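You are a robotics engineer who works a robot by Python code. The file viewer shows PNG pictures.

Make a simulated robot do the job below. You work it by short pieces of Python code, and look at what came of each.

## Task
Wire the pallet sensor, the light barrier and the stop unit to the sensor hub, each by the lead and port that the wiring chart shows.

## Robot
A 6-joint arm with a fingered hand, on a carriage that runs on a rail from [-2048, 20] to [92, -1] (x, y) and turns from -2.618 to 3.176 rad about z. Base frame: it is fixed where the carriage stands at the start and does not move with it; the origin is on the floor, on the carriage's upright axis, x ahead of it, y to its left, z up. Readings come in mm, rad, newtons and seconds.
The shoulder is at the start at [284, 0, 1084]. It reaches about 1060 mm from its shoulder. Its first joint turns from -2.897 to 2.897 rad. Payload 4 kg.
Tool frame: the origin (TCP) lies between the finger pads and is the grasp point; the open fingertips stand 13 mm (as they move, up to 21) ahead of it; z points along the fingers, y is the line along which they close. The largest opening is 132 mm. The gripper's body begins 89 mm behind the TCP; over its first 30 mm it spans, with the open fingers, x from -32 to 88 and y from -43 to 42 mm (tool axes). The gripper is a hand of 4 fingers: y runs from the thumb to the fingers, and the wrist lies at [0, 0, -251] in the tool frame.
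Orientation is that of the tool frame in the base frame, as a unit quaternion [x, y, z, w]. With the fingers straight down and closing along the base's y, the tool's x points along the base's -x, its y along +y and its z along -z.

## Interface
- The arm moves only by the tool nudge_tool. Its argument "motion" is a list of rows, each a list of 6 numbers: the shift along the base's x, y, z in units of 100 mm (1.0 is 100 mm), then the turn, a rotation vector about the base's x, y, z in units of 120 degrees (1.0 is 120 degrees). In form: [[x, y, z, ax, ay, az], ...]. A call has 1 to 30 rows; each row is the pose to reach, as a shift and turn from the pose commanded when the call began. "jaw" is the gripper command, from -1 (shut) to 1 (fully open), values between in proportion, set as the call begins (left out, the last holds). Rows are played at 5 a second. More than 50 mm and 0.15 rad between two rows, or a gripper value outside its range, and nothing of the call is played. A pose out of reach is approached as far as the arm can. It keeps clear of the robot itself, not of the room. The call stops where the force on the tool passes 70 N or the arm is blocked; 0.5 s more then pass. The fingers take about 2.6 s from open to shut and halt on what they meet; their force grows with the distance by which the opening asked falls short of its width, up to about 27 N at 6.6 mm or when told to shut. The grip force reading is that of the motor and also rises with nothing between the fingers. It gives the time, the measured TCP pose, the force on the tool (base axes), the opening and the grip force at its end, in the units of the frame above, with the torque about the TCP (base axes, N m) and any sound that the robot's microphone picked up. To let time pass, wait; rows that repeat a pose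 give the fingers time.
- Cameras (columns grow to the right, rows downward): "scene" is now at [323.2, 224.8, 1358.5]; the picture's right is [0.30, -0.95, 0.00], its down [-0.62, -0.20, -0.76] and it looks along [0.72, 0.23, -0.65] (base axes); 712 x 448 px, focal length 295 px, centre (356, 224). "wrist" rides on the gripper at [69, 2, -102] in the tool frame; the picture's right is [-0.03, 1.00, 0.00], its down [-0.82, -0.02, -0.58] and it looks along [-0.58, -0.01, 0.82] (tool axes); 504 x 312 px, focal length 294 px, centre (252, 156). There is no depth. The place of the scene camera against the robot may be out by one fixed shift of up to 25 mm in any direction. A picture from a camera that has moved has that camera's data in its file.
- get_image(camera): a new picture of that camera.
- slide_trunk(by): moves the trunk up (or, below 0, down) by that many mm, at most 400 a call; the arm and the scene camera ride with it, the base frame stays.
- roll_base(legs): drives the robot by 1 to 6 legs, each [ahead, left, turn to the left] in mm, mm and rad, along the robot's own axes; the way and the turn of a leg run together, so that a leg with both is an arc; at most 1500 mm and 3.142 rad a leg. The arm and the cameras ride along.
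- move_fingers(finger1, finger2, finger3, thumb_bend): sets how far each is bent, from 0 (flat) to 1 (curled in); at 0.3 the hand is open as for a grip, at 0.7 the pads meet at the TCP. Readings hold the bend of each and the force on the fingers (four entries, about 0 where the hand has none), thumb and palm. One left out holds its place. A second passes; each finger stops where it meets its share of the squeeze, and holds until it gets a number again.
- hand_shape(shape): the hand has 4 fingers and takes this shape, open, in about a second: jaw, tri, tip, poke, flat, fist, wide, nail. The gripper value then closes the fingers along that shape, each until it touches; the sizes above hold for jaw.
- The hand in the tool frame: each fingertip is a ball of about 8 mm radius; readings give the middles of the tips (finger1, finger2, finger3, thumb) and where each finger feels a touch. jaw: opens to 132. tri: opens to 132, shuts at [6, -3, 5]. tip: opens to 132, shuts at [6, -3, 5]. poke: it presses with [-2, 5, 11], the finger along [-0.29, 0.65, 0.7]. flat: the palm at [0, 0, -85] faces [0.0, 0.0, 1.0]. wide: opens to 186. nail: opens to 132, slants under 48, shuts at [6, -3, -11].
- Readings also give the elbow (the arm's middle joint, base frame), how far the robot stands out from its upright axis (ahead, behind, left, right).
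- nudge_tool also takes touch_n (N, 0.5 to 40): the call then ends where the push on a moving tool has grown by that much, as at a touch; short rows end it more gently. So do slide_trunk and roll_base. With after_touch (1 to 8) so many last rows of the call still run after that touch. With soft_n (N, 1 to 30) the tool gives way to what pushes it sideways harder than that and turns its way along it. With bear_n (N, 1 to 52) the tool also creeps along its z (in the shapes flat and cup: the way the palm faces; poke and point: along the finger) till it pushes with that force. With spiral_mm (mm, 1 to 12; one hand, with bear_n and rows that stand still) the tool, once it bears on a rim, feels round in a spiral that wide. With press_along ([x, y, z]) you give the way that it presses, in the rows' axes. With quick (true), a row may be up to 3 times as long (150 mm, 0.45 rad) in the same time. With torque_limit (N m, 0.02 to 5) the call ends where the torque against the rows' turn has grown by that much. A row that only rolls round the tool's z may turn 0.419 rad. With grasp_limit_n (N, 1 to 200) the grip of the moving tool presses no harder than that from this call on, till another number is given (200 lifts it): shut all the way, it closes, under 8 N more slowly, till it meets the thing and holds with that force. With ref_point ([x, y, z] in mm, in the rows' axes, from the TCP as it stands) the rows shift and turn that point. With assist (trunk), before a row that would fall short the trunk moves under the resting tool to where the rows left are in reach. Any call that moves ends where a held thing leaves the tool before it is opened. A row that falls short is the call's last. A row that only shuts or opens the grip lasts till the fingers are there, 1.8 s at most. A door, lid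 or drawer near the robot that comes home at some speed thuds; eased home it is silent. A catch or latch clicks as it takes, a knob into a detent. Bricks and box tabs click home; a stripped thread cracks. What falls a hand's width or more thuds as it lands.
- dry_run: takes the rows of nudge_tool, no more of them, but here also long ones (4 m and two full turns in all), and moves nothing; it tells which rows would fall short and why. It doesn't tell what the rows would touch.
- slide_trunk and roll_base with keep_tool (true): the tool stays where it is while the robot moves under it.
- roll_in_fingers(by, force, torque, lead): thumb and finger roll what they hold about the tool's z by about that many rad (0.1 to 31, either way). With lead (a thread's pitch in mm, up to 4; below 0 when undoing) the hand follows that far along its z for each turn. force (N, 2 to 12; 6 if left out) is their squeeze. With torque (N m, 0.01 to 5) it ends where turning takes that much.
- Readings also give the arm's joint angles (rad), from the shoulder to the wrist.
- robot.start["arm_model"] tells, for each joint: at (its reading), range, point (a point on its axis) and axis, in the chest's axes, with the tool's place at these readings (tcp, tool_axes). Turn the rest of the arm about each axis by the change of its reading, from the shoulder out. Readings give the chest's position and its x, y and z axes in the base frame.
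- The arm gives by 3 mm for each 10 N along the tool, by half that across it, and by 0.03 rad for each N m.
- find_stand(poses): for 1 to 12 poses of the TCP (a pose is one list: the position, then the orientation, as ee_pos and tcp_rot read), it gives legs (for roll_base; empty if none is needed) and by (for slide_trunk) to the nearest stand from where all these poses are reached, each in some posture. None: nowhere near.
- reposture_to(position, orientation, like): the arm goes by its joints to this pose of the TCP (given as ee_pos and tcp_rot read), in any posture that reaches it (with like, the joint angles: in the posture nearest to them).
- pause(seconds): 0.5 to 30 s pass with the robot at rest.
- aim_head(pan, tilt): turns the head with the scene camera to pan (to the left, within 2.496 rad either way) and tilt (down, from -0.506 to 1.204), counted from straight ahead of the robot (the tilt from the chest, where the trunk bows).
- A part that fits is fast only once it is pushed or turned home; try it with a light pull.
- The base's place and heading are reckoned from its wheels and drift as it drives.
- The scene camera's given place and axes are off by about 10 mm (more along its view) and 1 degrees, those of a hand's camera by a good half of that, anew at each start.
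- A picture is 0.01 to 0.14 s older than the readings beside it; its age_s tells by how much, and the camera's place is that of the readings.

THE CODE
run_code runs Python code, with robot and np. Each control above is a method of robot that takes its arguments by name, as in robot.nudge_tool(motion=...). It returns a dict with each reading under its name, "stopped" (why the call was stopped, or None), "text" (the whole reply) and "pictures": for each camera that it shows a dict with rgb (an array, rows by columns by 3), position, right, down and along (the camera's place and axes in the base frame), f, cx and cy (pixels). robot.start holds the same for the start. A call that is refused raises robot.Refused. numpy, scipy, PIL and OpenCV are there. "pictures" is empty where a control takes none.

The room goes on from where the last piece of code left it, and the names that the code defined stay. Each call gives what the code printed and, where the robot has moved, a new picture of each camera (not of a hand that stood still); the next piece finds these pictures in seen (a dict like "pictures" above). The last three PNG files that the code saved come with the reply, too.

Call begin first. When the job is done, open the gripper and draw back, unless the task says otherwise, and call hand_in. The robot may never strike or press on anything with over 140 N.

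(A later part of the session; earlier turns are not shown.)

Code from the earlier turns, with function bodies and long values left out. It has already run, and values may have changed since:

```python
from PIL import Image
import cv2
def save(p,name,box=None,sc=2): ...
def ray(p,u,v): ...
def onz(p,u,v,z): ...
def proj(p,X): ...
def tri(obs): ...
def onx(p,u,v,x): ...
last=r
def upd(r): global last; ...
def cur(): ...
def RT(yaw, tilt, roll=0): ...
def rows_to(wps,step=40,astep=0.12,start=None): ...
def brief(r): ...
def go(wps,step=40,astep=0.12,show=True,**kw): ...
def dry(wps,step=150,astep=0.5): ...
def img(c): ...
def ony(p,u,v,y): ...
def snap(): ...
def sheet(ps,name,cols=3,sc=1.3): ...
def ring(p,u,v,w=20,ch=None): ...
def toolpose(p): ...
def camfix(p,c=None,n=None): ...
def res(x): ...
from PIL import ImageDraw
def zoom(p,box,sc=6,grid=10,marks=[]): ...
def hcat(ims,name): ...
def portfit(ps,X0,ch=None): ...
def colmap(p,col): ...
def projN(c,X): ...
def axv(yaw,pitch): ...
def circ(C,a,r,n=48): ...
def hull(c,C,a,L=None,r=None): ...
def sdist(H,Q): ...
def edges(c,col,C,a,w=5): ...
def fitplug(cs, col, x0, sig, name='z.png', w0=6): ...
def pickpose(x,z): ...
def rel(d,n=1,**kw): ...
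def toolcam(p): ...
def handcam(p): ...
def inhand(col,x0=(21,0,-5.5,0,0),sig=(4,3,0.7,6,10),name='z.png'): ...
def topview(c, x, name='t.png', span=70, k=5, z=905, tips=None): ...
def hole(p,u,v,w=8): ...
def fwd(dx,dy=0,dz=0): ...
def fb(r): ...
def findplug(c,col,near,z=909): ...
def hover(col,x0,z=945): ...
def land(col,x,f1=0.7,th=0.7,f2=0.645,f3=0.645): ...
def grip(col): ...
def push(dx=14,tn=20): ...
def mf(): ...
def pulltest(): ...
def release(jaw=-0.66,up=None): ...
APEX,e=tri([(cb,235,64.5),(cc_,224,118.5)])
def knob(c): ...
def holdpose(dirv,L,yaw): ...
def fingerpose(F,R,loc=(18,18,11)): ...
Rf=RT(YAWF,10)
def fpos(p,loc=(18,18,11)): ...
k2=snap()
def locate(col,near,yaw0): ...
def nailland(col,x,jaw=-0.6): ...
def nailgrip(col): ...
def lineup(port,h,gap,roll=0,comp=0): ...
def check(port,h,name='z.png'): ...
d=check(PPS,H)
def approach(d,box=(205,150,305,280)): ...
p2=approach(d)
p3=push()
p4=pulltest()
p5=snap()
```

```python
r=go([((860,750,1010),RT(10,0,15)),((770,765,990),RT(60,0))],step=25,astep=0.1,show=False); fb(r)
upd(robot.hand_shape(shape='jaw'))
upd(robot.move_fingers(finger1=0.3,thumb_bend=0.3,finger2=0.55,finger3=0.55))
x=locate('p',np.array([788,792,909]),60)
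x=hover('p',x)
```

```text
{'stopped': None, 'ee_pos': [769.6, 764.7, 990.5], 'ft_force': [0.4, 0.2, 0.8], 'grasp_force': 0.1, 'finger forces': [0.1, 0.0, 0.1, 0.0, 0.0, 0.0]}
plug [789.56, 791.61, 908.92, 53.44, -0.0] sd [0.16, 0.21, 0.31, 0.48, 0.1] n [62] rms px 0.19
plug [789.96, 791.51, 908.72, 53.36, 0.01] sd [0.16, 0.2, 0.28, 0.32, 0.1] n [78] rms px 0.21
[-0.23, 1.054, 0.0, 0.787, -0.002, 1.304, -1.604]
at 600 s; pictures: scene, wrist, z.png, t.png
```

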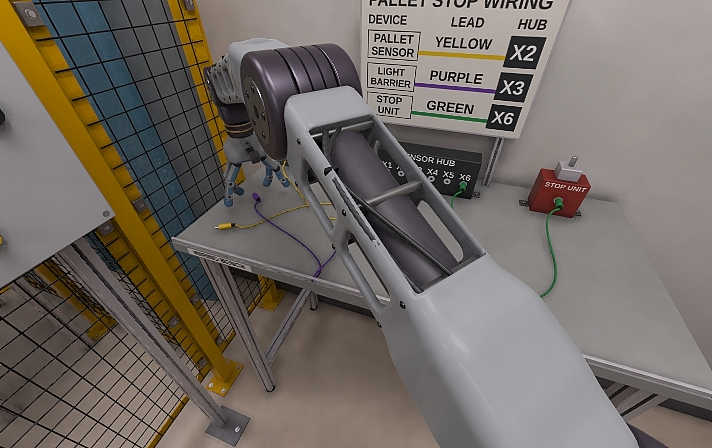

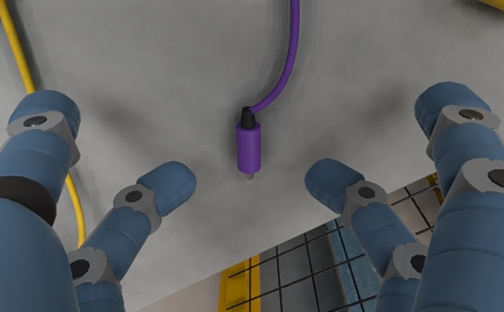

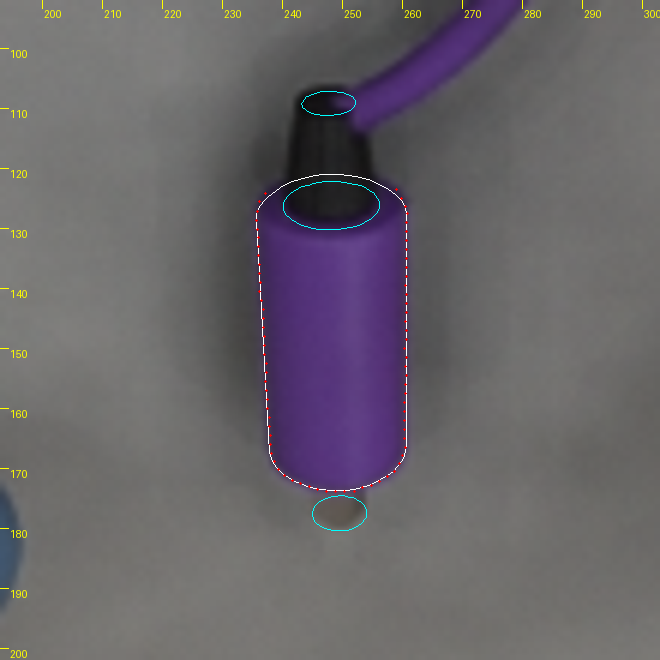

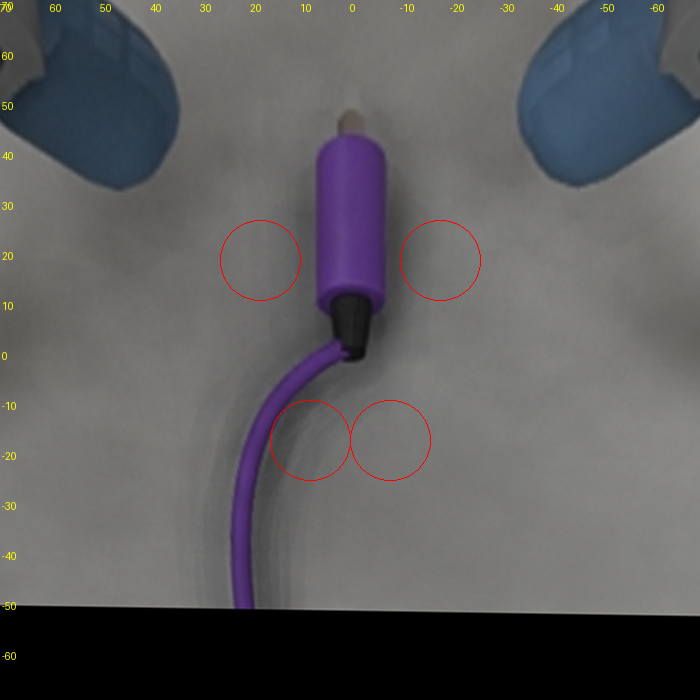

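```python
r,h=nailland('p',x,jaw=-0.28)
if r['ee_pos'][2]<901 and abs(h[1])<2.5:
    r=rel([0,0,0],8,jaw=-0.62,bear_n=1); fb(r)
    h,p=inhand('p',x0=(21,0,12,0,0),sig=(4,3,3,15,0.1),name='b.png')
    H=nailgrip('p')
```

```text
[[17.8, 31.2, -11.0], [-18.2, 30.5, -10.4], [-17.6, -30.8, -11.5], [18.3, -32.3, -11.4]]
{'stopped': "stopped in row 14: the force on the tool changed by as much as was asked; the commanded pose now lies on the row's line, as far along as the tool got", 'ee_pos': [779.0, 774.2, 897.7], 'ft_force': [-0.3, -0.1, 0.7], 'grasp_force': 0.1, 'finger forces': [0.1, 0.3, 0.2, 0.1, 0.1, 0.0]}
   > stopped in row 14 the force on the tool changed by as much as was asked; the commanded pose now lies on the row's line, as far along as the tool got
[None, [-20.9, 28.0, -1.4], None, None]
plug [19.39, 1.11, 12.61, -0.02, 0.02] sd [0.36, 0.03, 0.29, 0.2, 0.1] n [99] rms px 0.21
{'stopped': None, 'ee_pos': [777.6, 775.2, 897.0], 'ft_force': [0.2, 0.2, 1.5], 'mean force': [0.07, -0.13, 0.84], 'grasp_force': 0.1, 'finger forces': [0.2, 0.3, 0.3, 0.1, 0.3, 0.0]}
plug [19.17, -2.57, 13.21, 16.1, 0.02] sd [0.44, 0.04, 0.36, 0.28, 0.1] n [90] rms px 0.3
{'stopped': None, 'ee_pos': [777.7, 775.1, 897.0], 'ft_force': [-0.1, -0.9, 4.6], 'mean force': [0.06, 0.0, 3.61], 'grasp_force': 0.0, 'finger forces': [1.2, 1.2, 2.0, 0.0, 0.0, 0.0]}
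{'stopped': None, 'ee_pos': [778.5, 774.0, 894.7], 'ft_force': [0.6, -1.7, 3.0], 'mean force': [0.05, 0.11, 3.23], 'grasp_force': 27.3, 'finger forces': [1.8, 20.6, 20.9, 0.1, 2.7, 0.0]}
[[17.5, 4.6, -12.9], [-18.1, 12.7, -14.0], [-18.6, -11.4, -12.5], [19.1, -8.0, -13.3]] [[18.1, 5.1, -5.4], [-19.2, 7.3, -14.0], [-17.6, -6.9, -12.0], [19.4, -7.6, -4.8]]
{'stopped': None, 'ee_pos': [778.3, 774.3, 905.0], 'ft_force': [-0.4, 0.4, 0.2], 'grasp_force': 26.4, 'finger forces': [0.0, 21.0, 21.4, 0.1, 0.0, 0.1]}
[[17.5, 4.6, -12.9], [-17.8, 10.3, -14.0], [-18.6, -11.4, -12.5], [19.1, -8.0, -13.3]] [None, [-18.6, 7.1, -13.9], [-18.1, -7.2, -12.2], None]
plug [21.3, 1.26, 15.85, 7.71, 0.01] sd [0.74, 0.08, 0.54, 0.47, 0.1] n [53] rms px 0.32
at 619 s; pictures: scene, wrist, a.png, b.png, z.png
```

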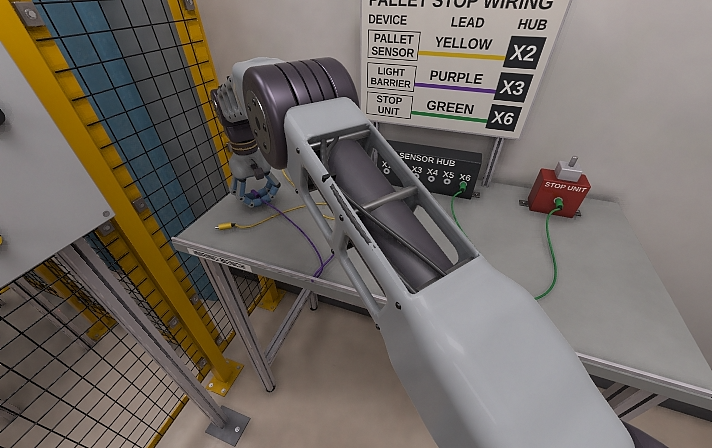

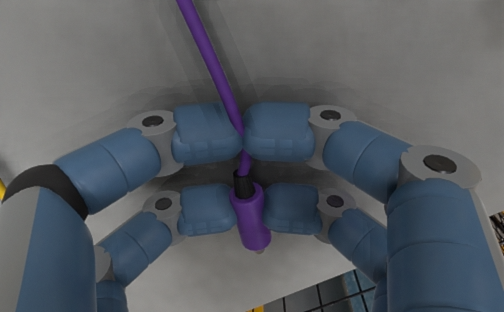

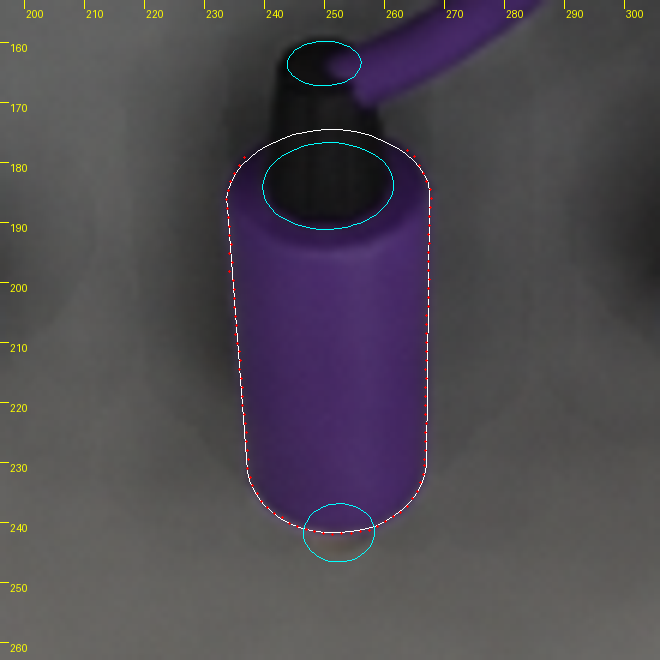

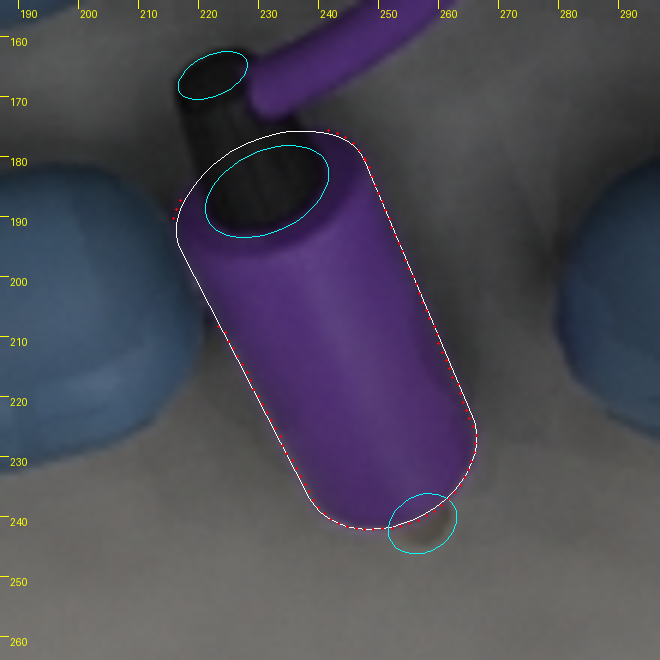

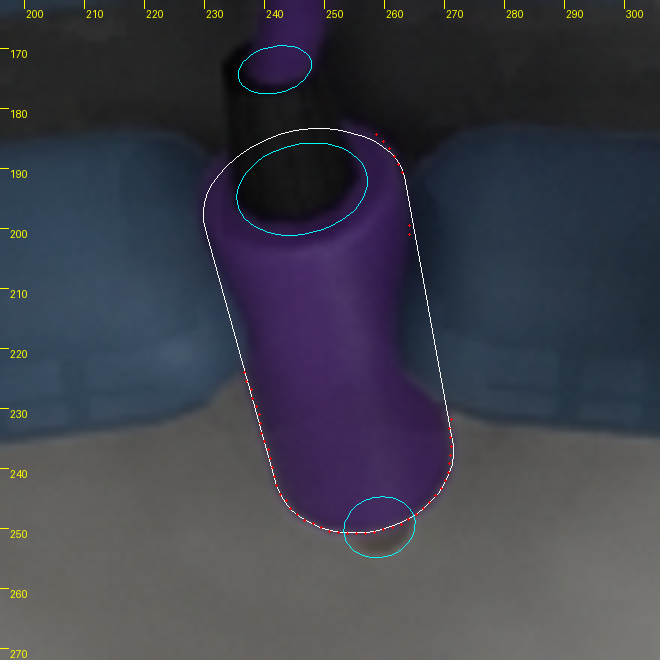

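```python
r=go([((760,750,960),None),((710,680,1080),RT(40,0)),((650,580,1160),RT(15,0)),holdpose([0.15,0,1],280,0)],step=18,astep=0.08,show=False); fb(r)
dv=np.array([0.15,0,1.0]); dv/=np.linalg.norm(dv)
r=rel(dv*70,28,touch_n=3); fb(r); print(mf())
zoom(img('scene'),(270,220,370,300),sc=10,grid=20).save('a.png')
```

```text
{'stopped': None, 'ee_pos': [653.5, 522.7, 1169.8], 'ft_force': [-0.3, -0.3, 0.4], 'grasp_force': 27.2, 'finger forces': [0.0, 21.0, 21.5, 0.0, 0.0, 0.0]}
{'stopped': "stopped in row 15: the force on the tool changed by as much as was asked; the commanded pose now lies on the row's line, as far along as the tool got", 'ee_pos': [658.0, 523.0, 1201.1], 'ft_force': [-0.7, 0.1, -0.5], 'grasp_force': 27.0, 'finger forces': [0.0, 21.1, 21.4, 0.1, 0.1, 0.1]}
   > stopped in row 15 the force on the tool changed by as much as was asked; the commanded pose now lies on the row's line, as far along as the tool got
[-0.2  0.  -1.4]
at 629 s; pictures: scene, wrist, a.png
```

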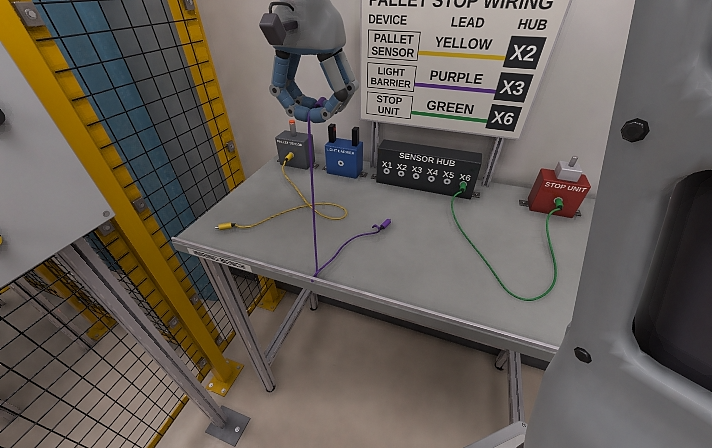

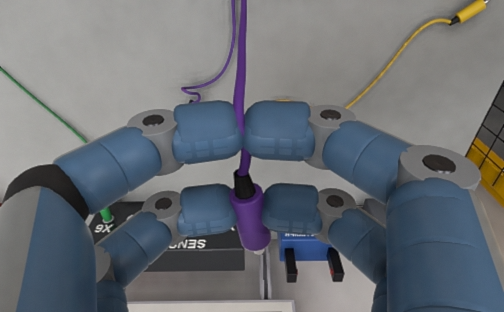

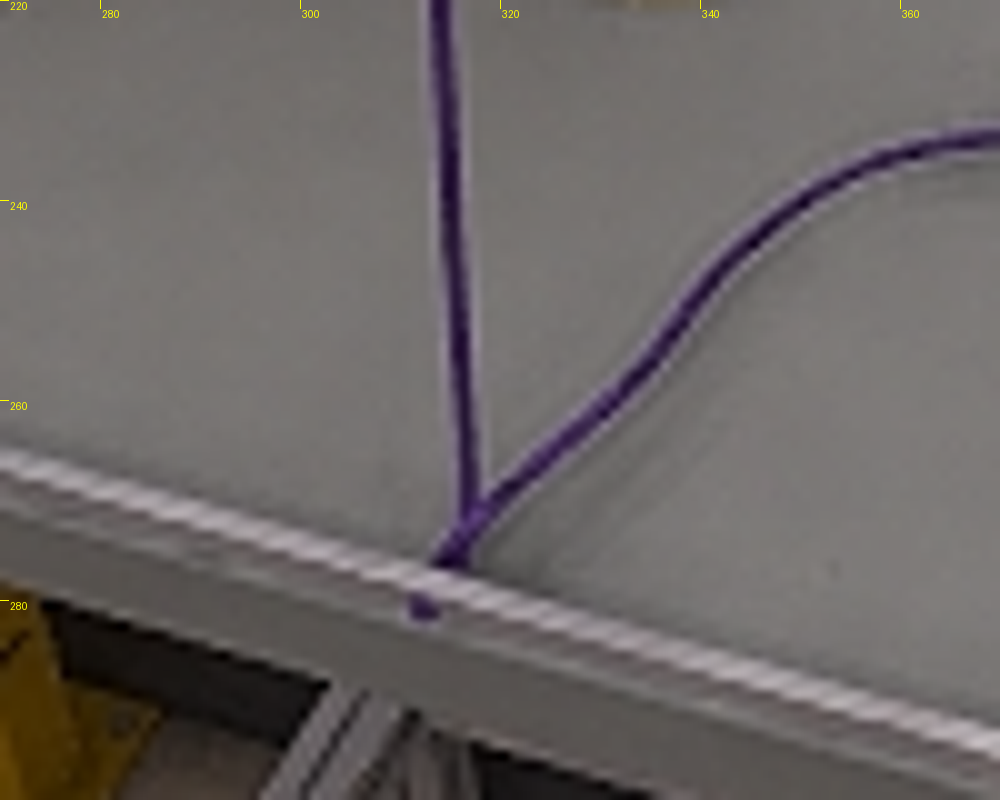

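```python
ims=[]
def rampto(dv,F,step=1.5,n=10):
    for i in range(n):
        r=rel(dv*step,2); f=mf(); print(r['ee_pos'],f,r['finger forces'],r.get('heard'),r['stopped'])
        if np.linalg.norm(f)>F or r['stopped'] or r['finger forces'][1]<15: break
    return f
f=rampto(dv,4.5)
ims.append(zoom(img('scene'),(295,250,345,295),sc=12,grid=20))
r=rel(-dv*12,3)
dv=np.array([-0.45,0,1.0]); dv/=np.linalg.norm(dv)
r=go([holdpose([-0.15,0,1],298,0),holdpose(dv,298,0)],step=10,show=False,touch_n=4); fb(r)
r=rel(dv*30,20,touch_n=3); fb(r)
f=rampto(dv,4.5)
ims.append(zoom(img('scene'),(295,250,345,295),sc=12,grid=20))
hcat(ims,'a.png')
```

```text
[657.7, 523.3, 1202.5] [-0.6 -0.1 -1.9] [0.0, 21.0, 21.4, 0.0, 0.0, 0.0] None None
[656.9, 522.9, 1202.3] [-0.6 -0.5 -3.4] [0.0, 21.1, 21.4, 0.1, 0.1, 0.0] None None
[660.0, 522.4, 1204.1] [-0.7 -0.1 -5. ] [0.1, 21.1, 21.4, 0.1, 0.0, 0.1] None None
{'stopped': None, 'ee_pos': [488.8, 523.8, 1165.2], 'ft_force': [0.2, 0.1, -0.3], 'grasp_force': 27.2, 'finger forces': [0.0, 21.7, 22.1, 0.0, 0.0, 0.0]}
{'stopped': "stopped in row 11: the force on the tool changed by as much as was asked; the commanded pose now lies on the row's line, as far along as the tool got", 'ee_pos': [484.6, 521.5, 1175.8], 'ft_force': [0.2, 0.1, -0.7], 'grasp_force': 27.2, 'finger forces': [0.0, 21.7, 22.1, 0.0, 0.0, 0.1]}
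   > stopped in row 11 the force on the tool changed by as much as was asked; the commanded pose now lies on the row's line, as far along as the tool got
[484.3, 524.0, 1177.9] [ 1.7 -0.1 -3.1] [0.0, 21.7, 22.1, 0.1, 0.0, 0.0] None None
[483.6, 524.4, 1178.2] [ 1.5  0.2 -3.8] [0.1, 21.6, 22.2, 0.1, 0.0, 0.1] None None
[482.8, 523.0, 1179.9] [ 2.1 -0.1 -4.8] [0.0, 21.7, 22.0, 0.0, 0.1, 0.0] None None
at 650 s; pictures: scene, wrist, a.png
```

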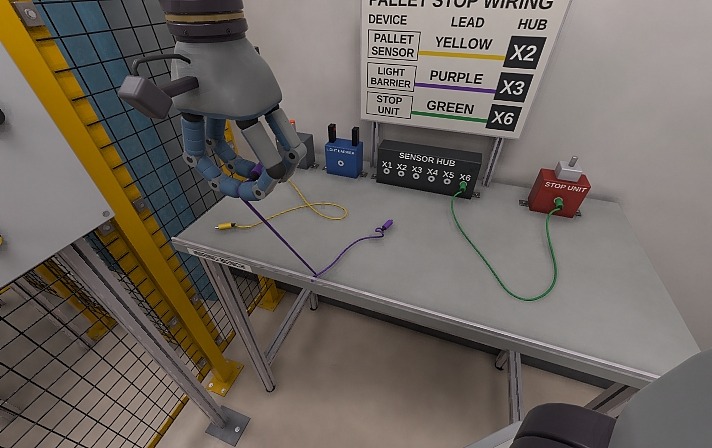

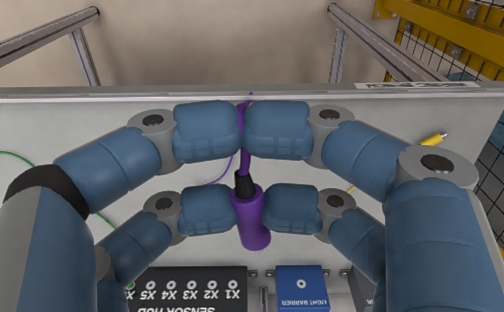

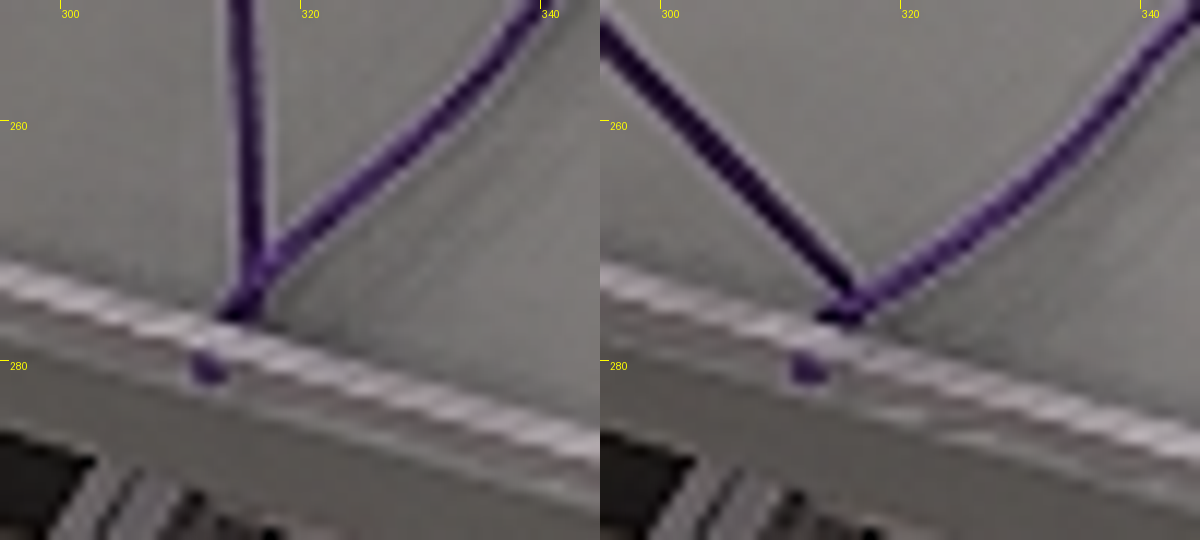

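```python
r=rel(-dv*20,4)
r=go([((640,560,1130),RT(0,0)),((640,560,1020),RT(0,0)),((585,530,960),RT(0,15))],step=16,astep=0.08,show=False); fb(r)
pb5=snap()
r=go([((625,500,1000),RT(-40,0)),((625,470,960),RT(-80,-20))],step=16,astep=0.08,show=False); fb(r)
pa2=snap()
hcat([zoom(pb5,(205,45,265,105),sc=12),zoom(pa2,(165,0,235,70),sc=10)],'a.png')
```

```text
{'stopped': None, 'ee_pos': [584.1, 532.0, 959.1], 'ft_force': [0.1, -0.4, 0.6], 'grasp_force': 27.0, 'finger forces': [0.0, 21.8, 22.1, 0.0, 0.0, 0.0]}
{'stopped': None, 'ee_pos': [625.8, 468.7, 960.4], 'ft_force': [-0.1, -0.1, 0.0], 'grasp_force': 26.6, 'finger forces': [0.1, 21.7, 22.0, 0.0, 0.0, 0.1]}
at 662 s; pictures: scene, wrist, a.png
```

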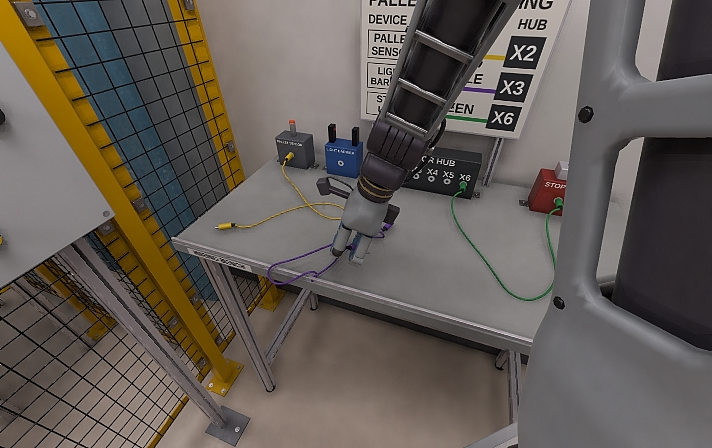

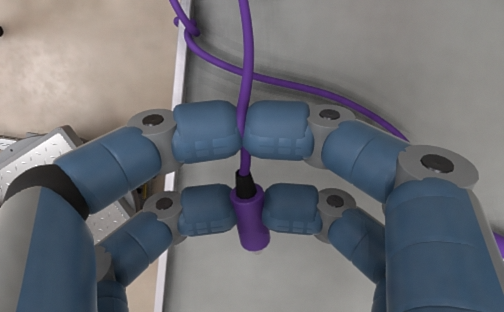

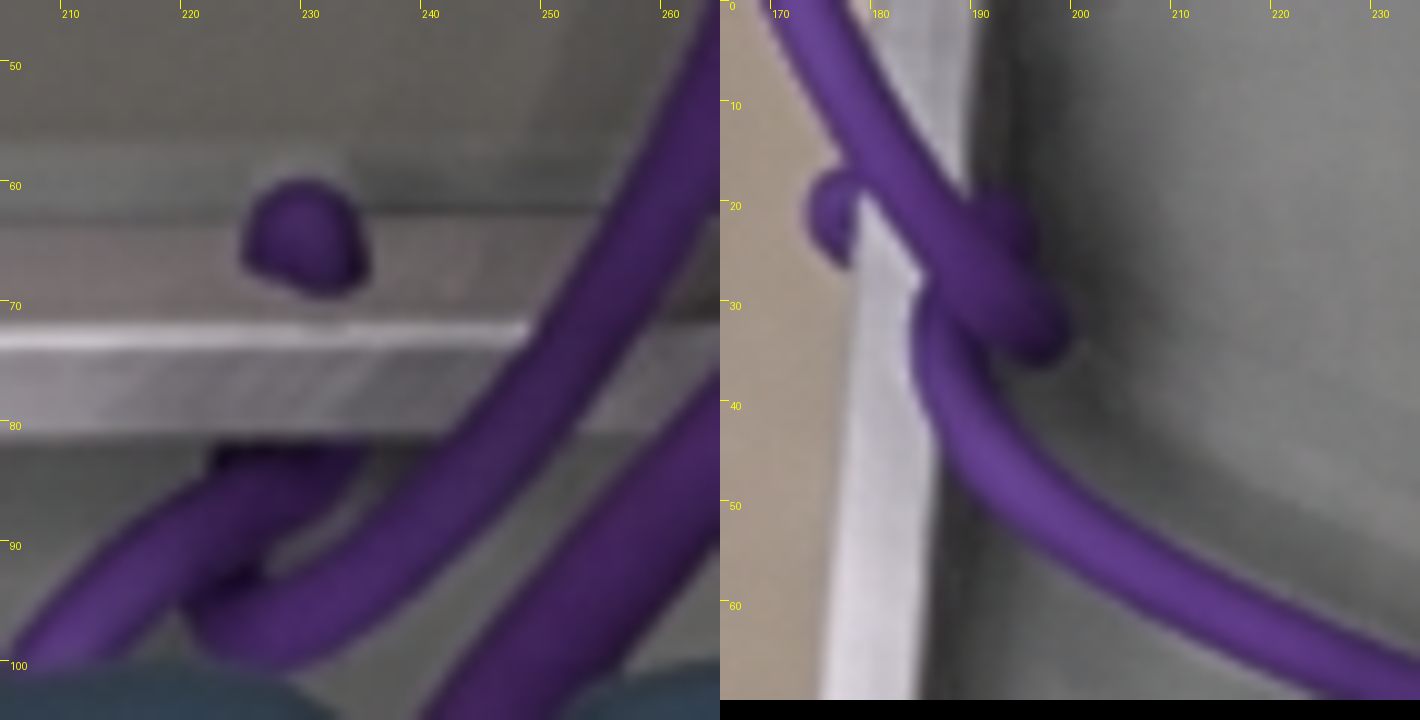

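```python
r=go([((640,520,1080),RT(-30,0)),((680,560,1160),RT(0,0)),((800,570,1070),RT(8,0))],step=18,astep=0.09,show=False); fb(r)
dv=axv(8,22)
r=go([holdpose(dv,280,8)],step=14,show=False); fb(r)
r=rel(dv*50,25,touch_n=3); fb(r)
f=rampto(dv,5.5)
zoom(img('scene'),(285,235,365,295),sc=12,grid=20).save('a.png')
```

```text
{'stopped': None, 'ee_pos': [800.0, 569.9, 1069.2], 'ft_force': [-0.3, -0.1, -0.3], 'grasp_force': 27.0, 'finger forces': [0.0, 21.9, 22.2, 0.0, 0.0, 0.0]}
{'stopped': None, 'ee_pos': [868.5, 563.9, 997.2], 'ft_force': [-0.8, -0.1, -0.1], 'grasp_force': 27.2, 'finger forces': [0.1, 21.9, 22.1, 0.0, 0.0, 0.0]}
{'stopped': "stopped in row 19: the force on the tool changed by as much as was asked; the commanded pose now lies on the row's line, as far along as the tool got", 'ee_pos': [898.7, 568.4, 1011.1], 'ft_force': [-2.1, -0.5, -0.8], 'grasp_force': 27.2, 'finger forces': [0.0, 21.9, 22.2, 0.0, 0.1, 0.0]}
   > stopped in row 19 the force on the tool changed by as much as was asked; the commanded pose now lies on the row's line, as far along as the tool got
[900.6, 568.5, 1011.0] [-4.6 -0.7 -1.9] [0.0, 21.9, 22.1, 0.0, 0.1, 0.1] None None
[900.1, 567.5, 1011.8] [-6.4 -1.2 -2.8] [0.0, 21.9, 22.2, 0.0, 0.0, 0.0] None None
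at 677 s; pictures: scene, wrist, a.png
```

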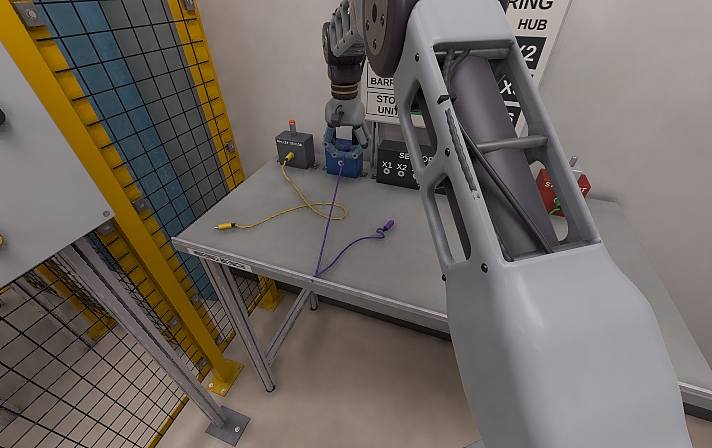

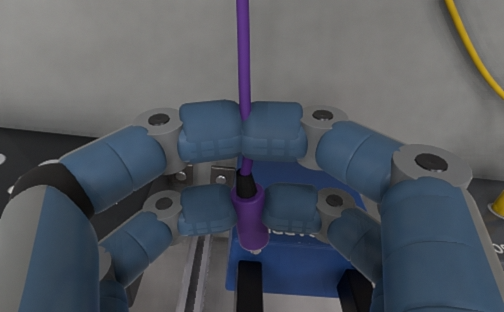

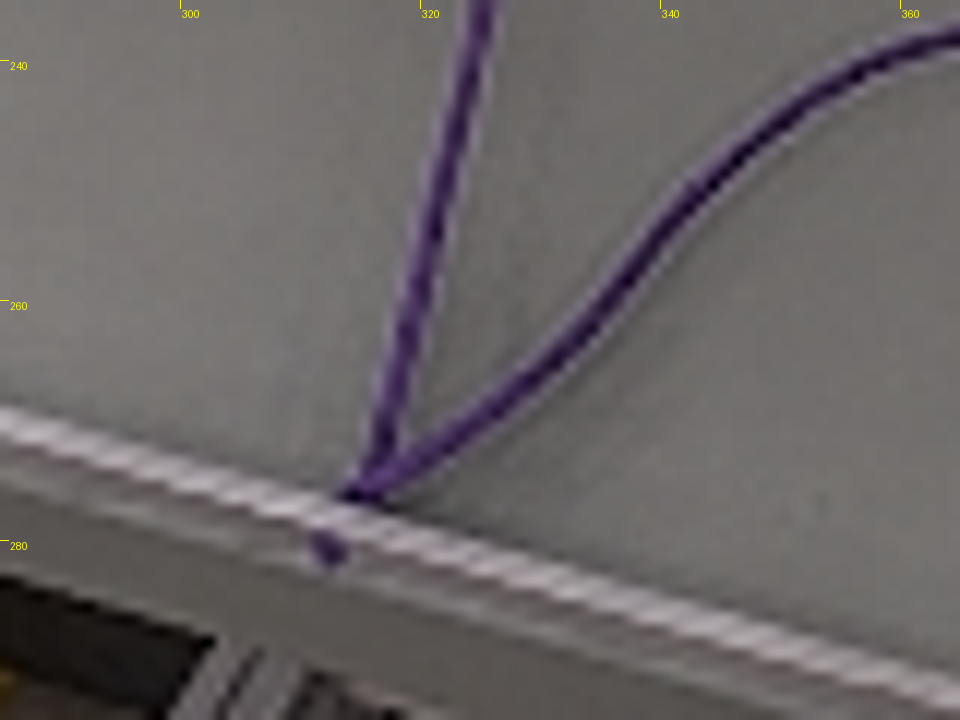

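```python
r=rel(-dv*14,4); fb(r)
P,R=holdpose(axv(20,3),300,15); print(P)
P[2]=918
r=go([(P,R)],step=8,astep=0.05,show=False,touch_n=4); fb(r)
r=rel([0,0,-26],16,touch_n=2); fb(r)
r=rel([0,0,0],5,jaw=-0.55); fb(r)
r=rel([0,0,50],4); fb(r)
p=snap(); save(p,'b.png')
r=go([((700,560,1010),RT(5,0)),((585,530,960),RT(0,15))],step=25,astep=0.08,show=False,jaw=-0.85); fb(r)
pb6=snap()
r=go([fingerpose((555,522.5,950),Rf),fingerpose((562,522.5,890),Rf)],step=15,astep=0.08,show=False); fb(r)
k3=snap()
def kz(p):
    u,v=proj(camfix(p),APEX); u,v=int(u),int(v); return zoom(p,(u-30,v-15,u+30,v+55),sc=10)
hcat([kz(pb6),kz(k2),kz(k3)],'a.png')
```

```text
{'stopped': None, 'ee_pos': [889.4, 565.3, 1008.9], 'ft_force': [0.7, 0.5, -1.3], 'grasp_force': 26.8, 'finger forces': [0.0, 22.6, 22.7, 0.0, 0.0, 0.0]}
[892.6 632.  908.7]
{'stopped': None, 'ee_pos': [893.7, 632.3, 917.0], 'ft_force': [0.4, 0.1, -1.2], 'grasp_force': 26.4, 'finger forces': [0.1, 22.7, 22.7, 0.0, 0.1, 0.0]}
{'stopped': "stopped in row 15: the force on the tool changed by as much as was asked; the commanded pose now lies on the row's line, as far along as the tool got", 'ee_pos': [892.4, 632.5, 895.0], 'ft_force': [0.1, -0.6, 2.1], 'grasp_force': 27.1, 'finger forces': [0.0, 22.7, 22.7, 0.0, 0.0, 0.0]}
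   > stopped in row 15 the force on the tool changed by as much as was asked; the commanded pose now lies on the row's line, as far along as the tool got
{'stopped': None, 'ee_pos': [893.2, 632.6, 897.5], 'ft_force': [0.2, 0.2, 4.3], 'mean force': [0.0, 0.01, 2.41], 'grasp_force': 0.1, 'finger forces': [0.2, 1.7, 1.4, 0.1, 0.9, 0.1]}
{'stopped': None, 'ee_pos': [892.1, 632.4, 946.6], 'ft_force': [0.6, -0.5, 0.6], 'grasp_force': 0.2, 'finger forces': [0.1, 0.0, 0.1, 0.1, 0.1, 0.1]}
{'stopped': None, 'ee_pos': [586.9, 528.9, 957.9], 'ft_force': [0.6, -0.2, 0.4], 'grasp_force': 0.0, 'finger forces': [0.1, 0.1, 0.0, 0.0, 0.1, 0.1]}
{'stopped': None, 'ee_pos': [544.7, 506.2, 875.0], 'ft_force': [-0.3, 0.6, 0.3], 'grasp_force': 0.0, 'finger forces': [0.0, 0.1, 0.0, 0.0, 0.1, 0.0]}
at 697 s; pictures: scene, wrist, b.png, a.png
```

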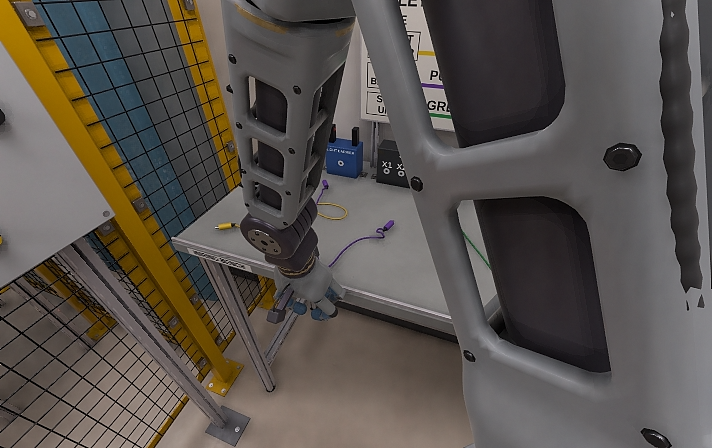

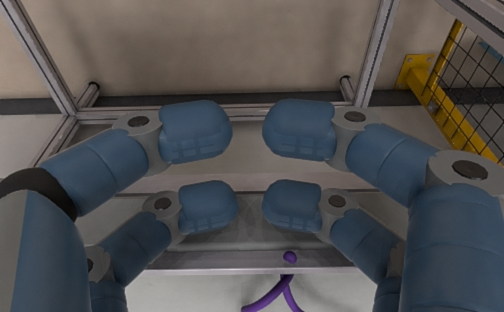

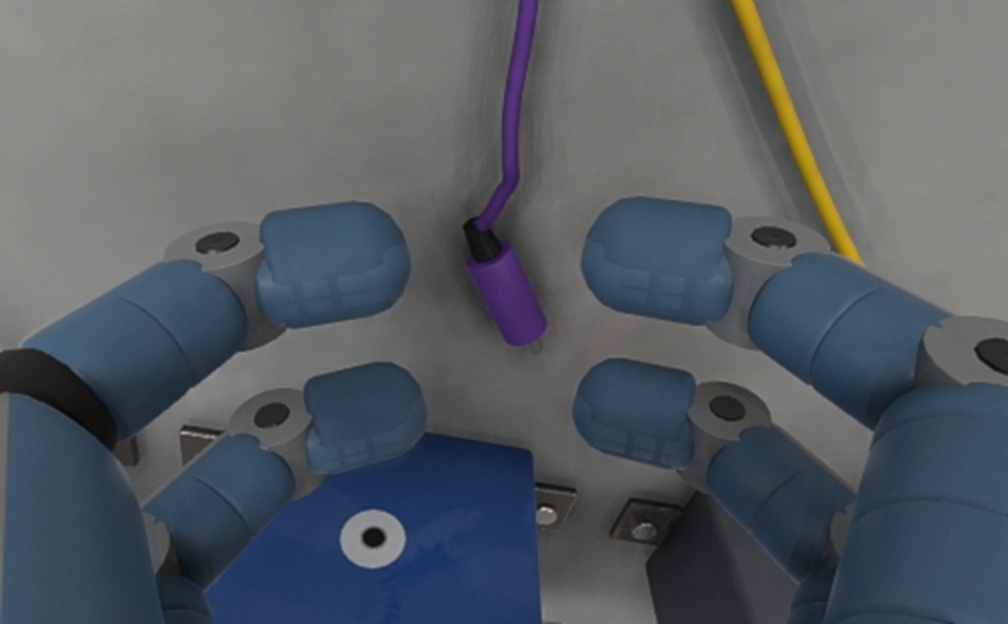

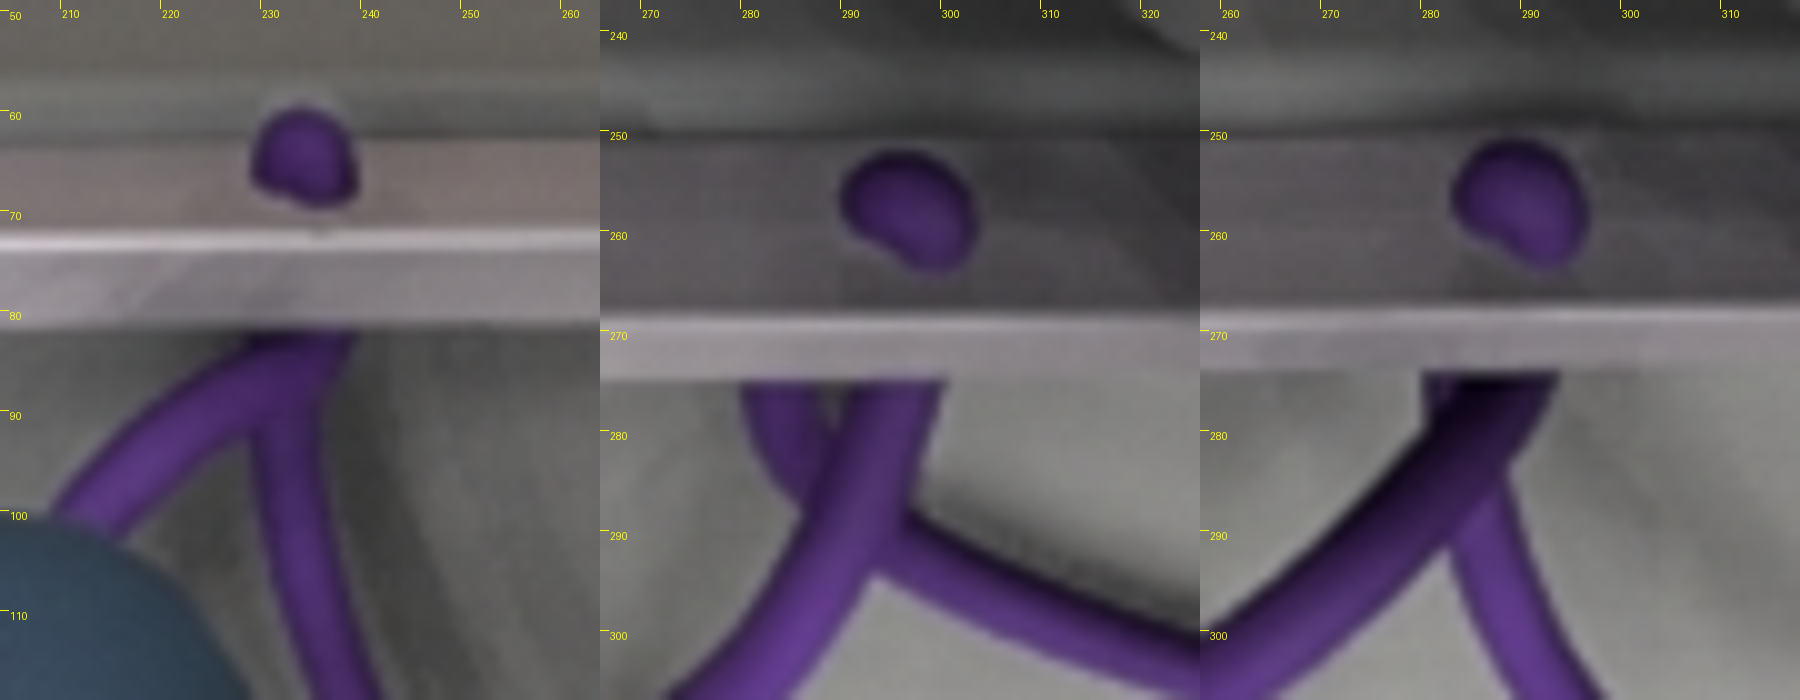

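```python
def scrape(y=522.5,bear=4,steps=((0,1.5),)*5,z0=897):
    r=go([fingerpose((563,y,z0),Rf)],step=10,show=False)
    r=rel([12,0,0],16,touch_n=2); ims=[]
    for dy,dz in steps:
        r=rel([0,dy,dz],5,bear_n=bear,press_along=[1,0,0]); p=snap(); print(fpos(p),last['mean force'],r['finger forces'][1:3],r['stopped'])
    r=rel([-8,0,0],2)
    r=go([fingerpose((562,522.5,890),Rf)],step=10,show=False)
    return snap()
k4=scrape(steps=((0,1.5),)*7)
hcat([kz(k3),kz(k4)],'a.png')
```

```text
[569.4 521.9 898.7] [-3.82, -0.72, -2.86] [1.3, 1.5] None
[569.3 521.3 899.4] [-3.71, -0.04, -4.81] [1.5, 1.4] None
[570.2 522.1 899.7] [-3.73, 0.84, -6.03] [1.3, 1.4] None
[569.4 522.1 902. ] [-3.79, 0.47, -6.65] [1.3, 1.4] None
[569.1 521.6 902.6] [-3.87, 0.26, -6.46] [1.1, 1.1] None
[568.9 521.2 903.1] [-3.85, 0.2, -6.37] [0.0, 0.0] None
[569.7 521.7 905.7] [-5.02, -0.3, -5.7] [0.1, 0.0] None
at 716 s; pictures: scene, wrist, a.png
```

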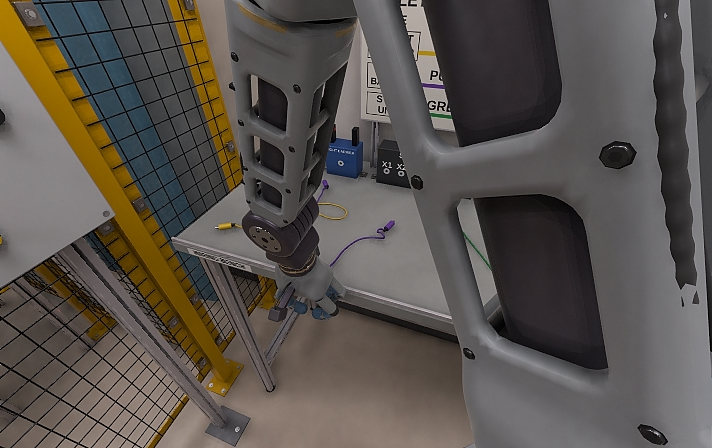

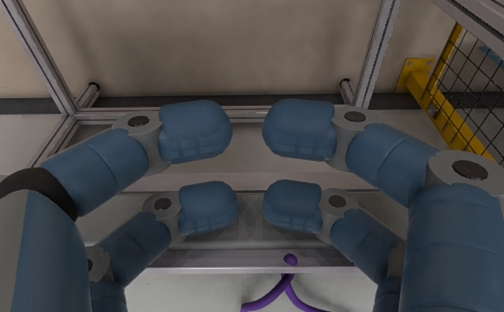

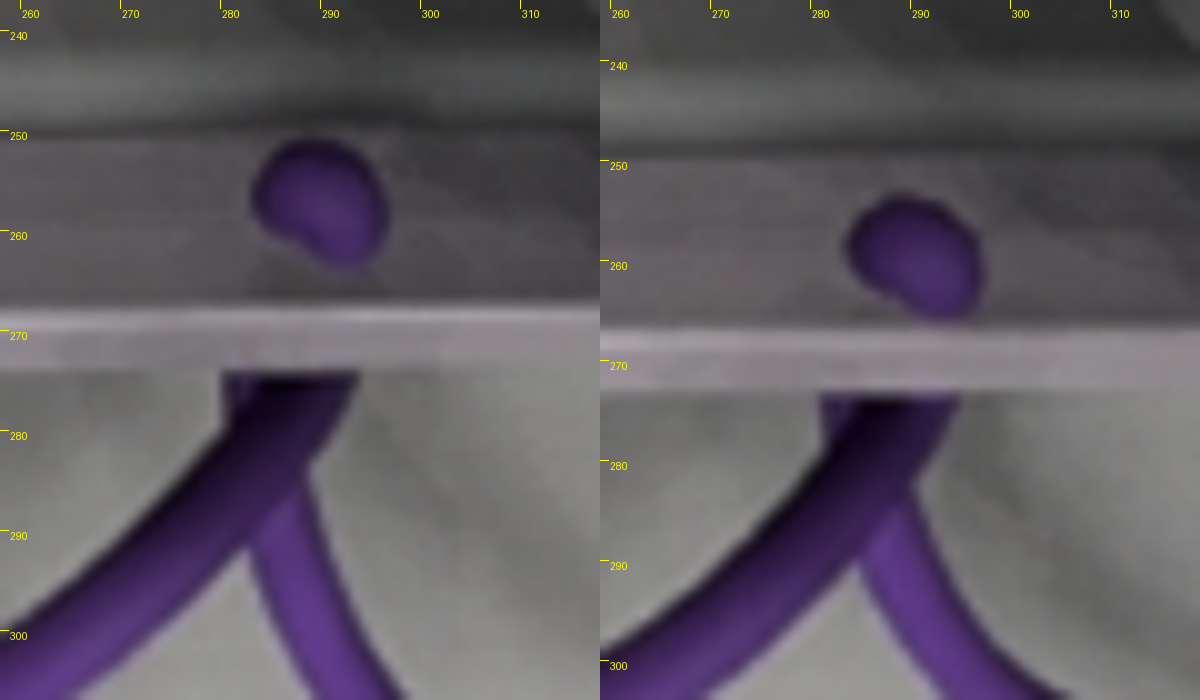

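```python
k5=scrape(steps=((0,1.5),)*8,z0=898.5,bear=4)
hcat([kz(k4),kz(k5)],'a.png')
```

```text
[569.4 523.9 899.5] [-3.25, -0.55, -2.89] [2.1, 1.2] None
[569.9 520.8 899.5] [-3.68, -0.5, -5.13] [2.3, 1.3] None
[569.7 522.4 900.4] [-4.28, 0.46, -6.79] [2.4, 1.6] None
[569.9 523.3 901.5] [-4.7, 0.11, -6.63] [1.7, 1.5] None
[569.4 523.4 903.8] [-4.61, 0.65, -6.01] [1.4, 1.5] None
[569.  522.7 903.7] [-4.6, -0.09, -7.82] [0.4, 0.1] None
[571.9 523.4 909.4] [-1.16, -0.05, 0.29] [0.7, 0.6] None
[572.  522.  910.6] [-4.46, -0.48, 0.28] [2.6, 1.9] None
at 736 s; pictures: scene, wrist, a.png
```

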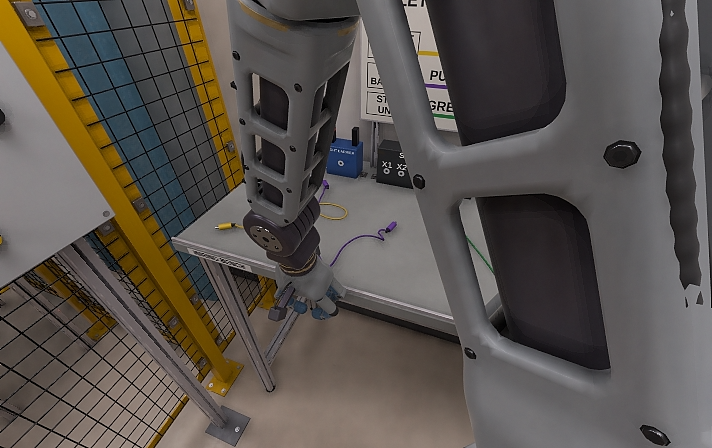

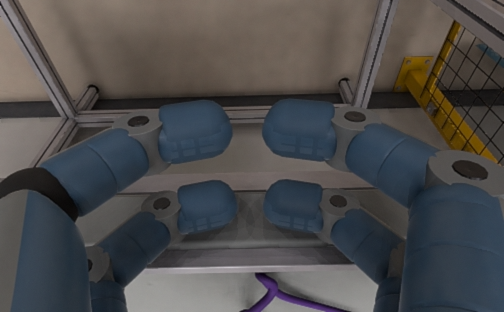

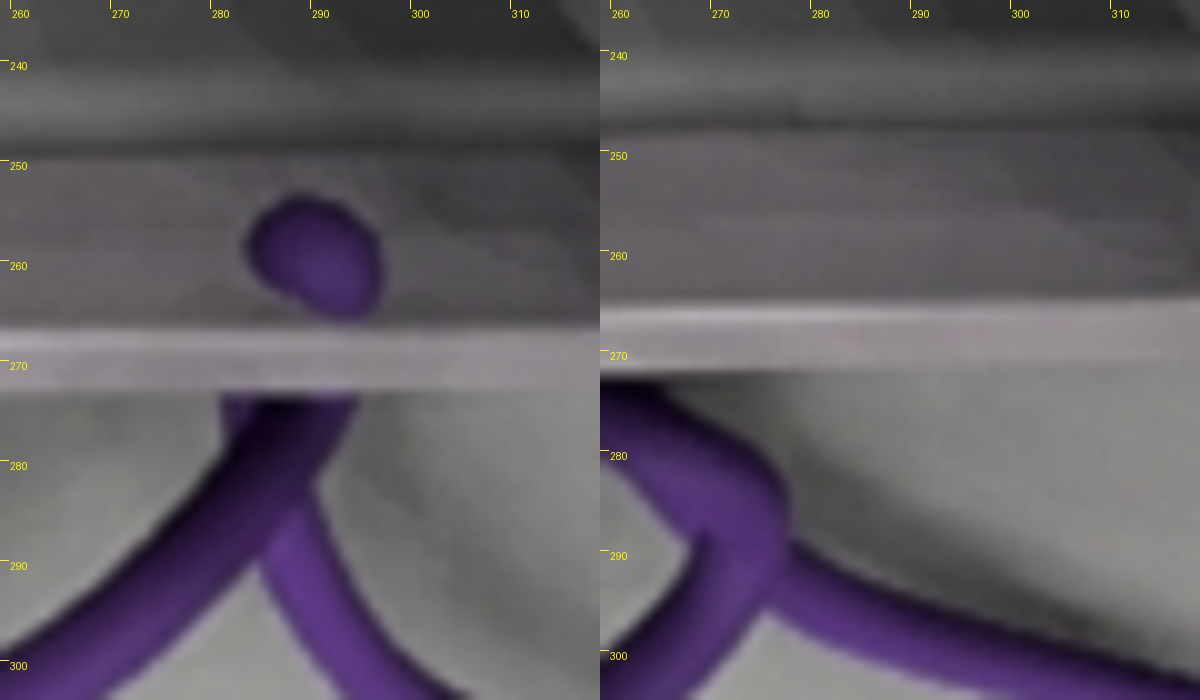

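```python
r=go([((540,506,980),None),((640,560,1150),RT(0,0))],step=25,astep=0.08,show=False,jaw=1); fb(r)
upd(robot.hand_shape(shape='jaw'))
V1=snap()
r=go([((700,560,1200),RT(0,-15))],step=25,astep=0.08,show=False); V2=snap()
def plan_view(p,name,k=1.6,xr=(540,1020),yr=(150,900)):
    c=camfix(p); xs=np.arange(xr[1],xr[0],-1/k); ys=np.arange(yr[1],yr[0],-1/k)
    A,B=np.meshgrid(xs,ys,indexing='ij'); X=np.c_[A.ravel(),B.ravel(),np.full(A.size,905.)]
    uv=(projN(c,X)-0.5).astype(np.float32).reshape(len(xs),len(ys),2)
    im=Image.fromarray(cv2.remap(c['rgb'],uv[...,0],uv[...,1],cv2.INTER_CUBIC)); d=ImageDraw.Draw(im)
    for t in range(550,1020,50): d.text((2,(xr[1]-t)*k-5),str(t),fill='red')
    for t in range(150,900,50): d.text(((yr[1]-t)*k-8,2),str(t),fill='red')
    im.save(name)
plan_view(V1,'a.png'); plan_view(V2,'b.png')
```

```text
{'stopped': None, 'ee_pos': [640.5, 560.5, 1150.8], 'ft_force': [-0.8, -0.2, 0.1], 'grasp_force': 0.1, 'finger forces': [0.0, 0.0, 0.0, 0.0, 0.0, 0.0]}
at 742 s; pictures: scene, wrist, a.png, b.png
```

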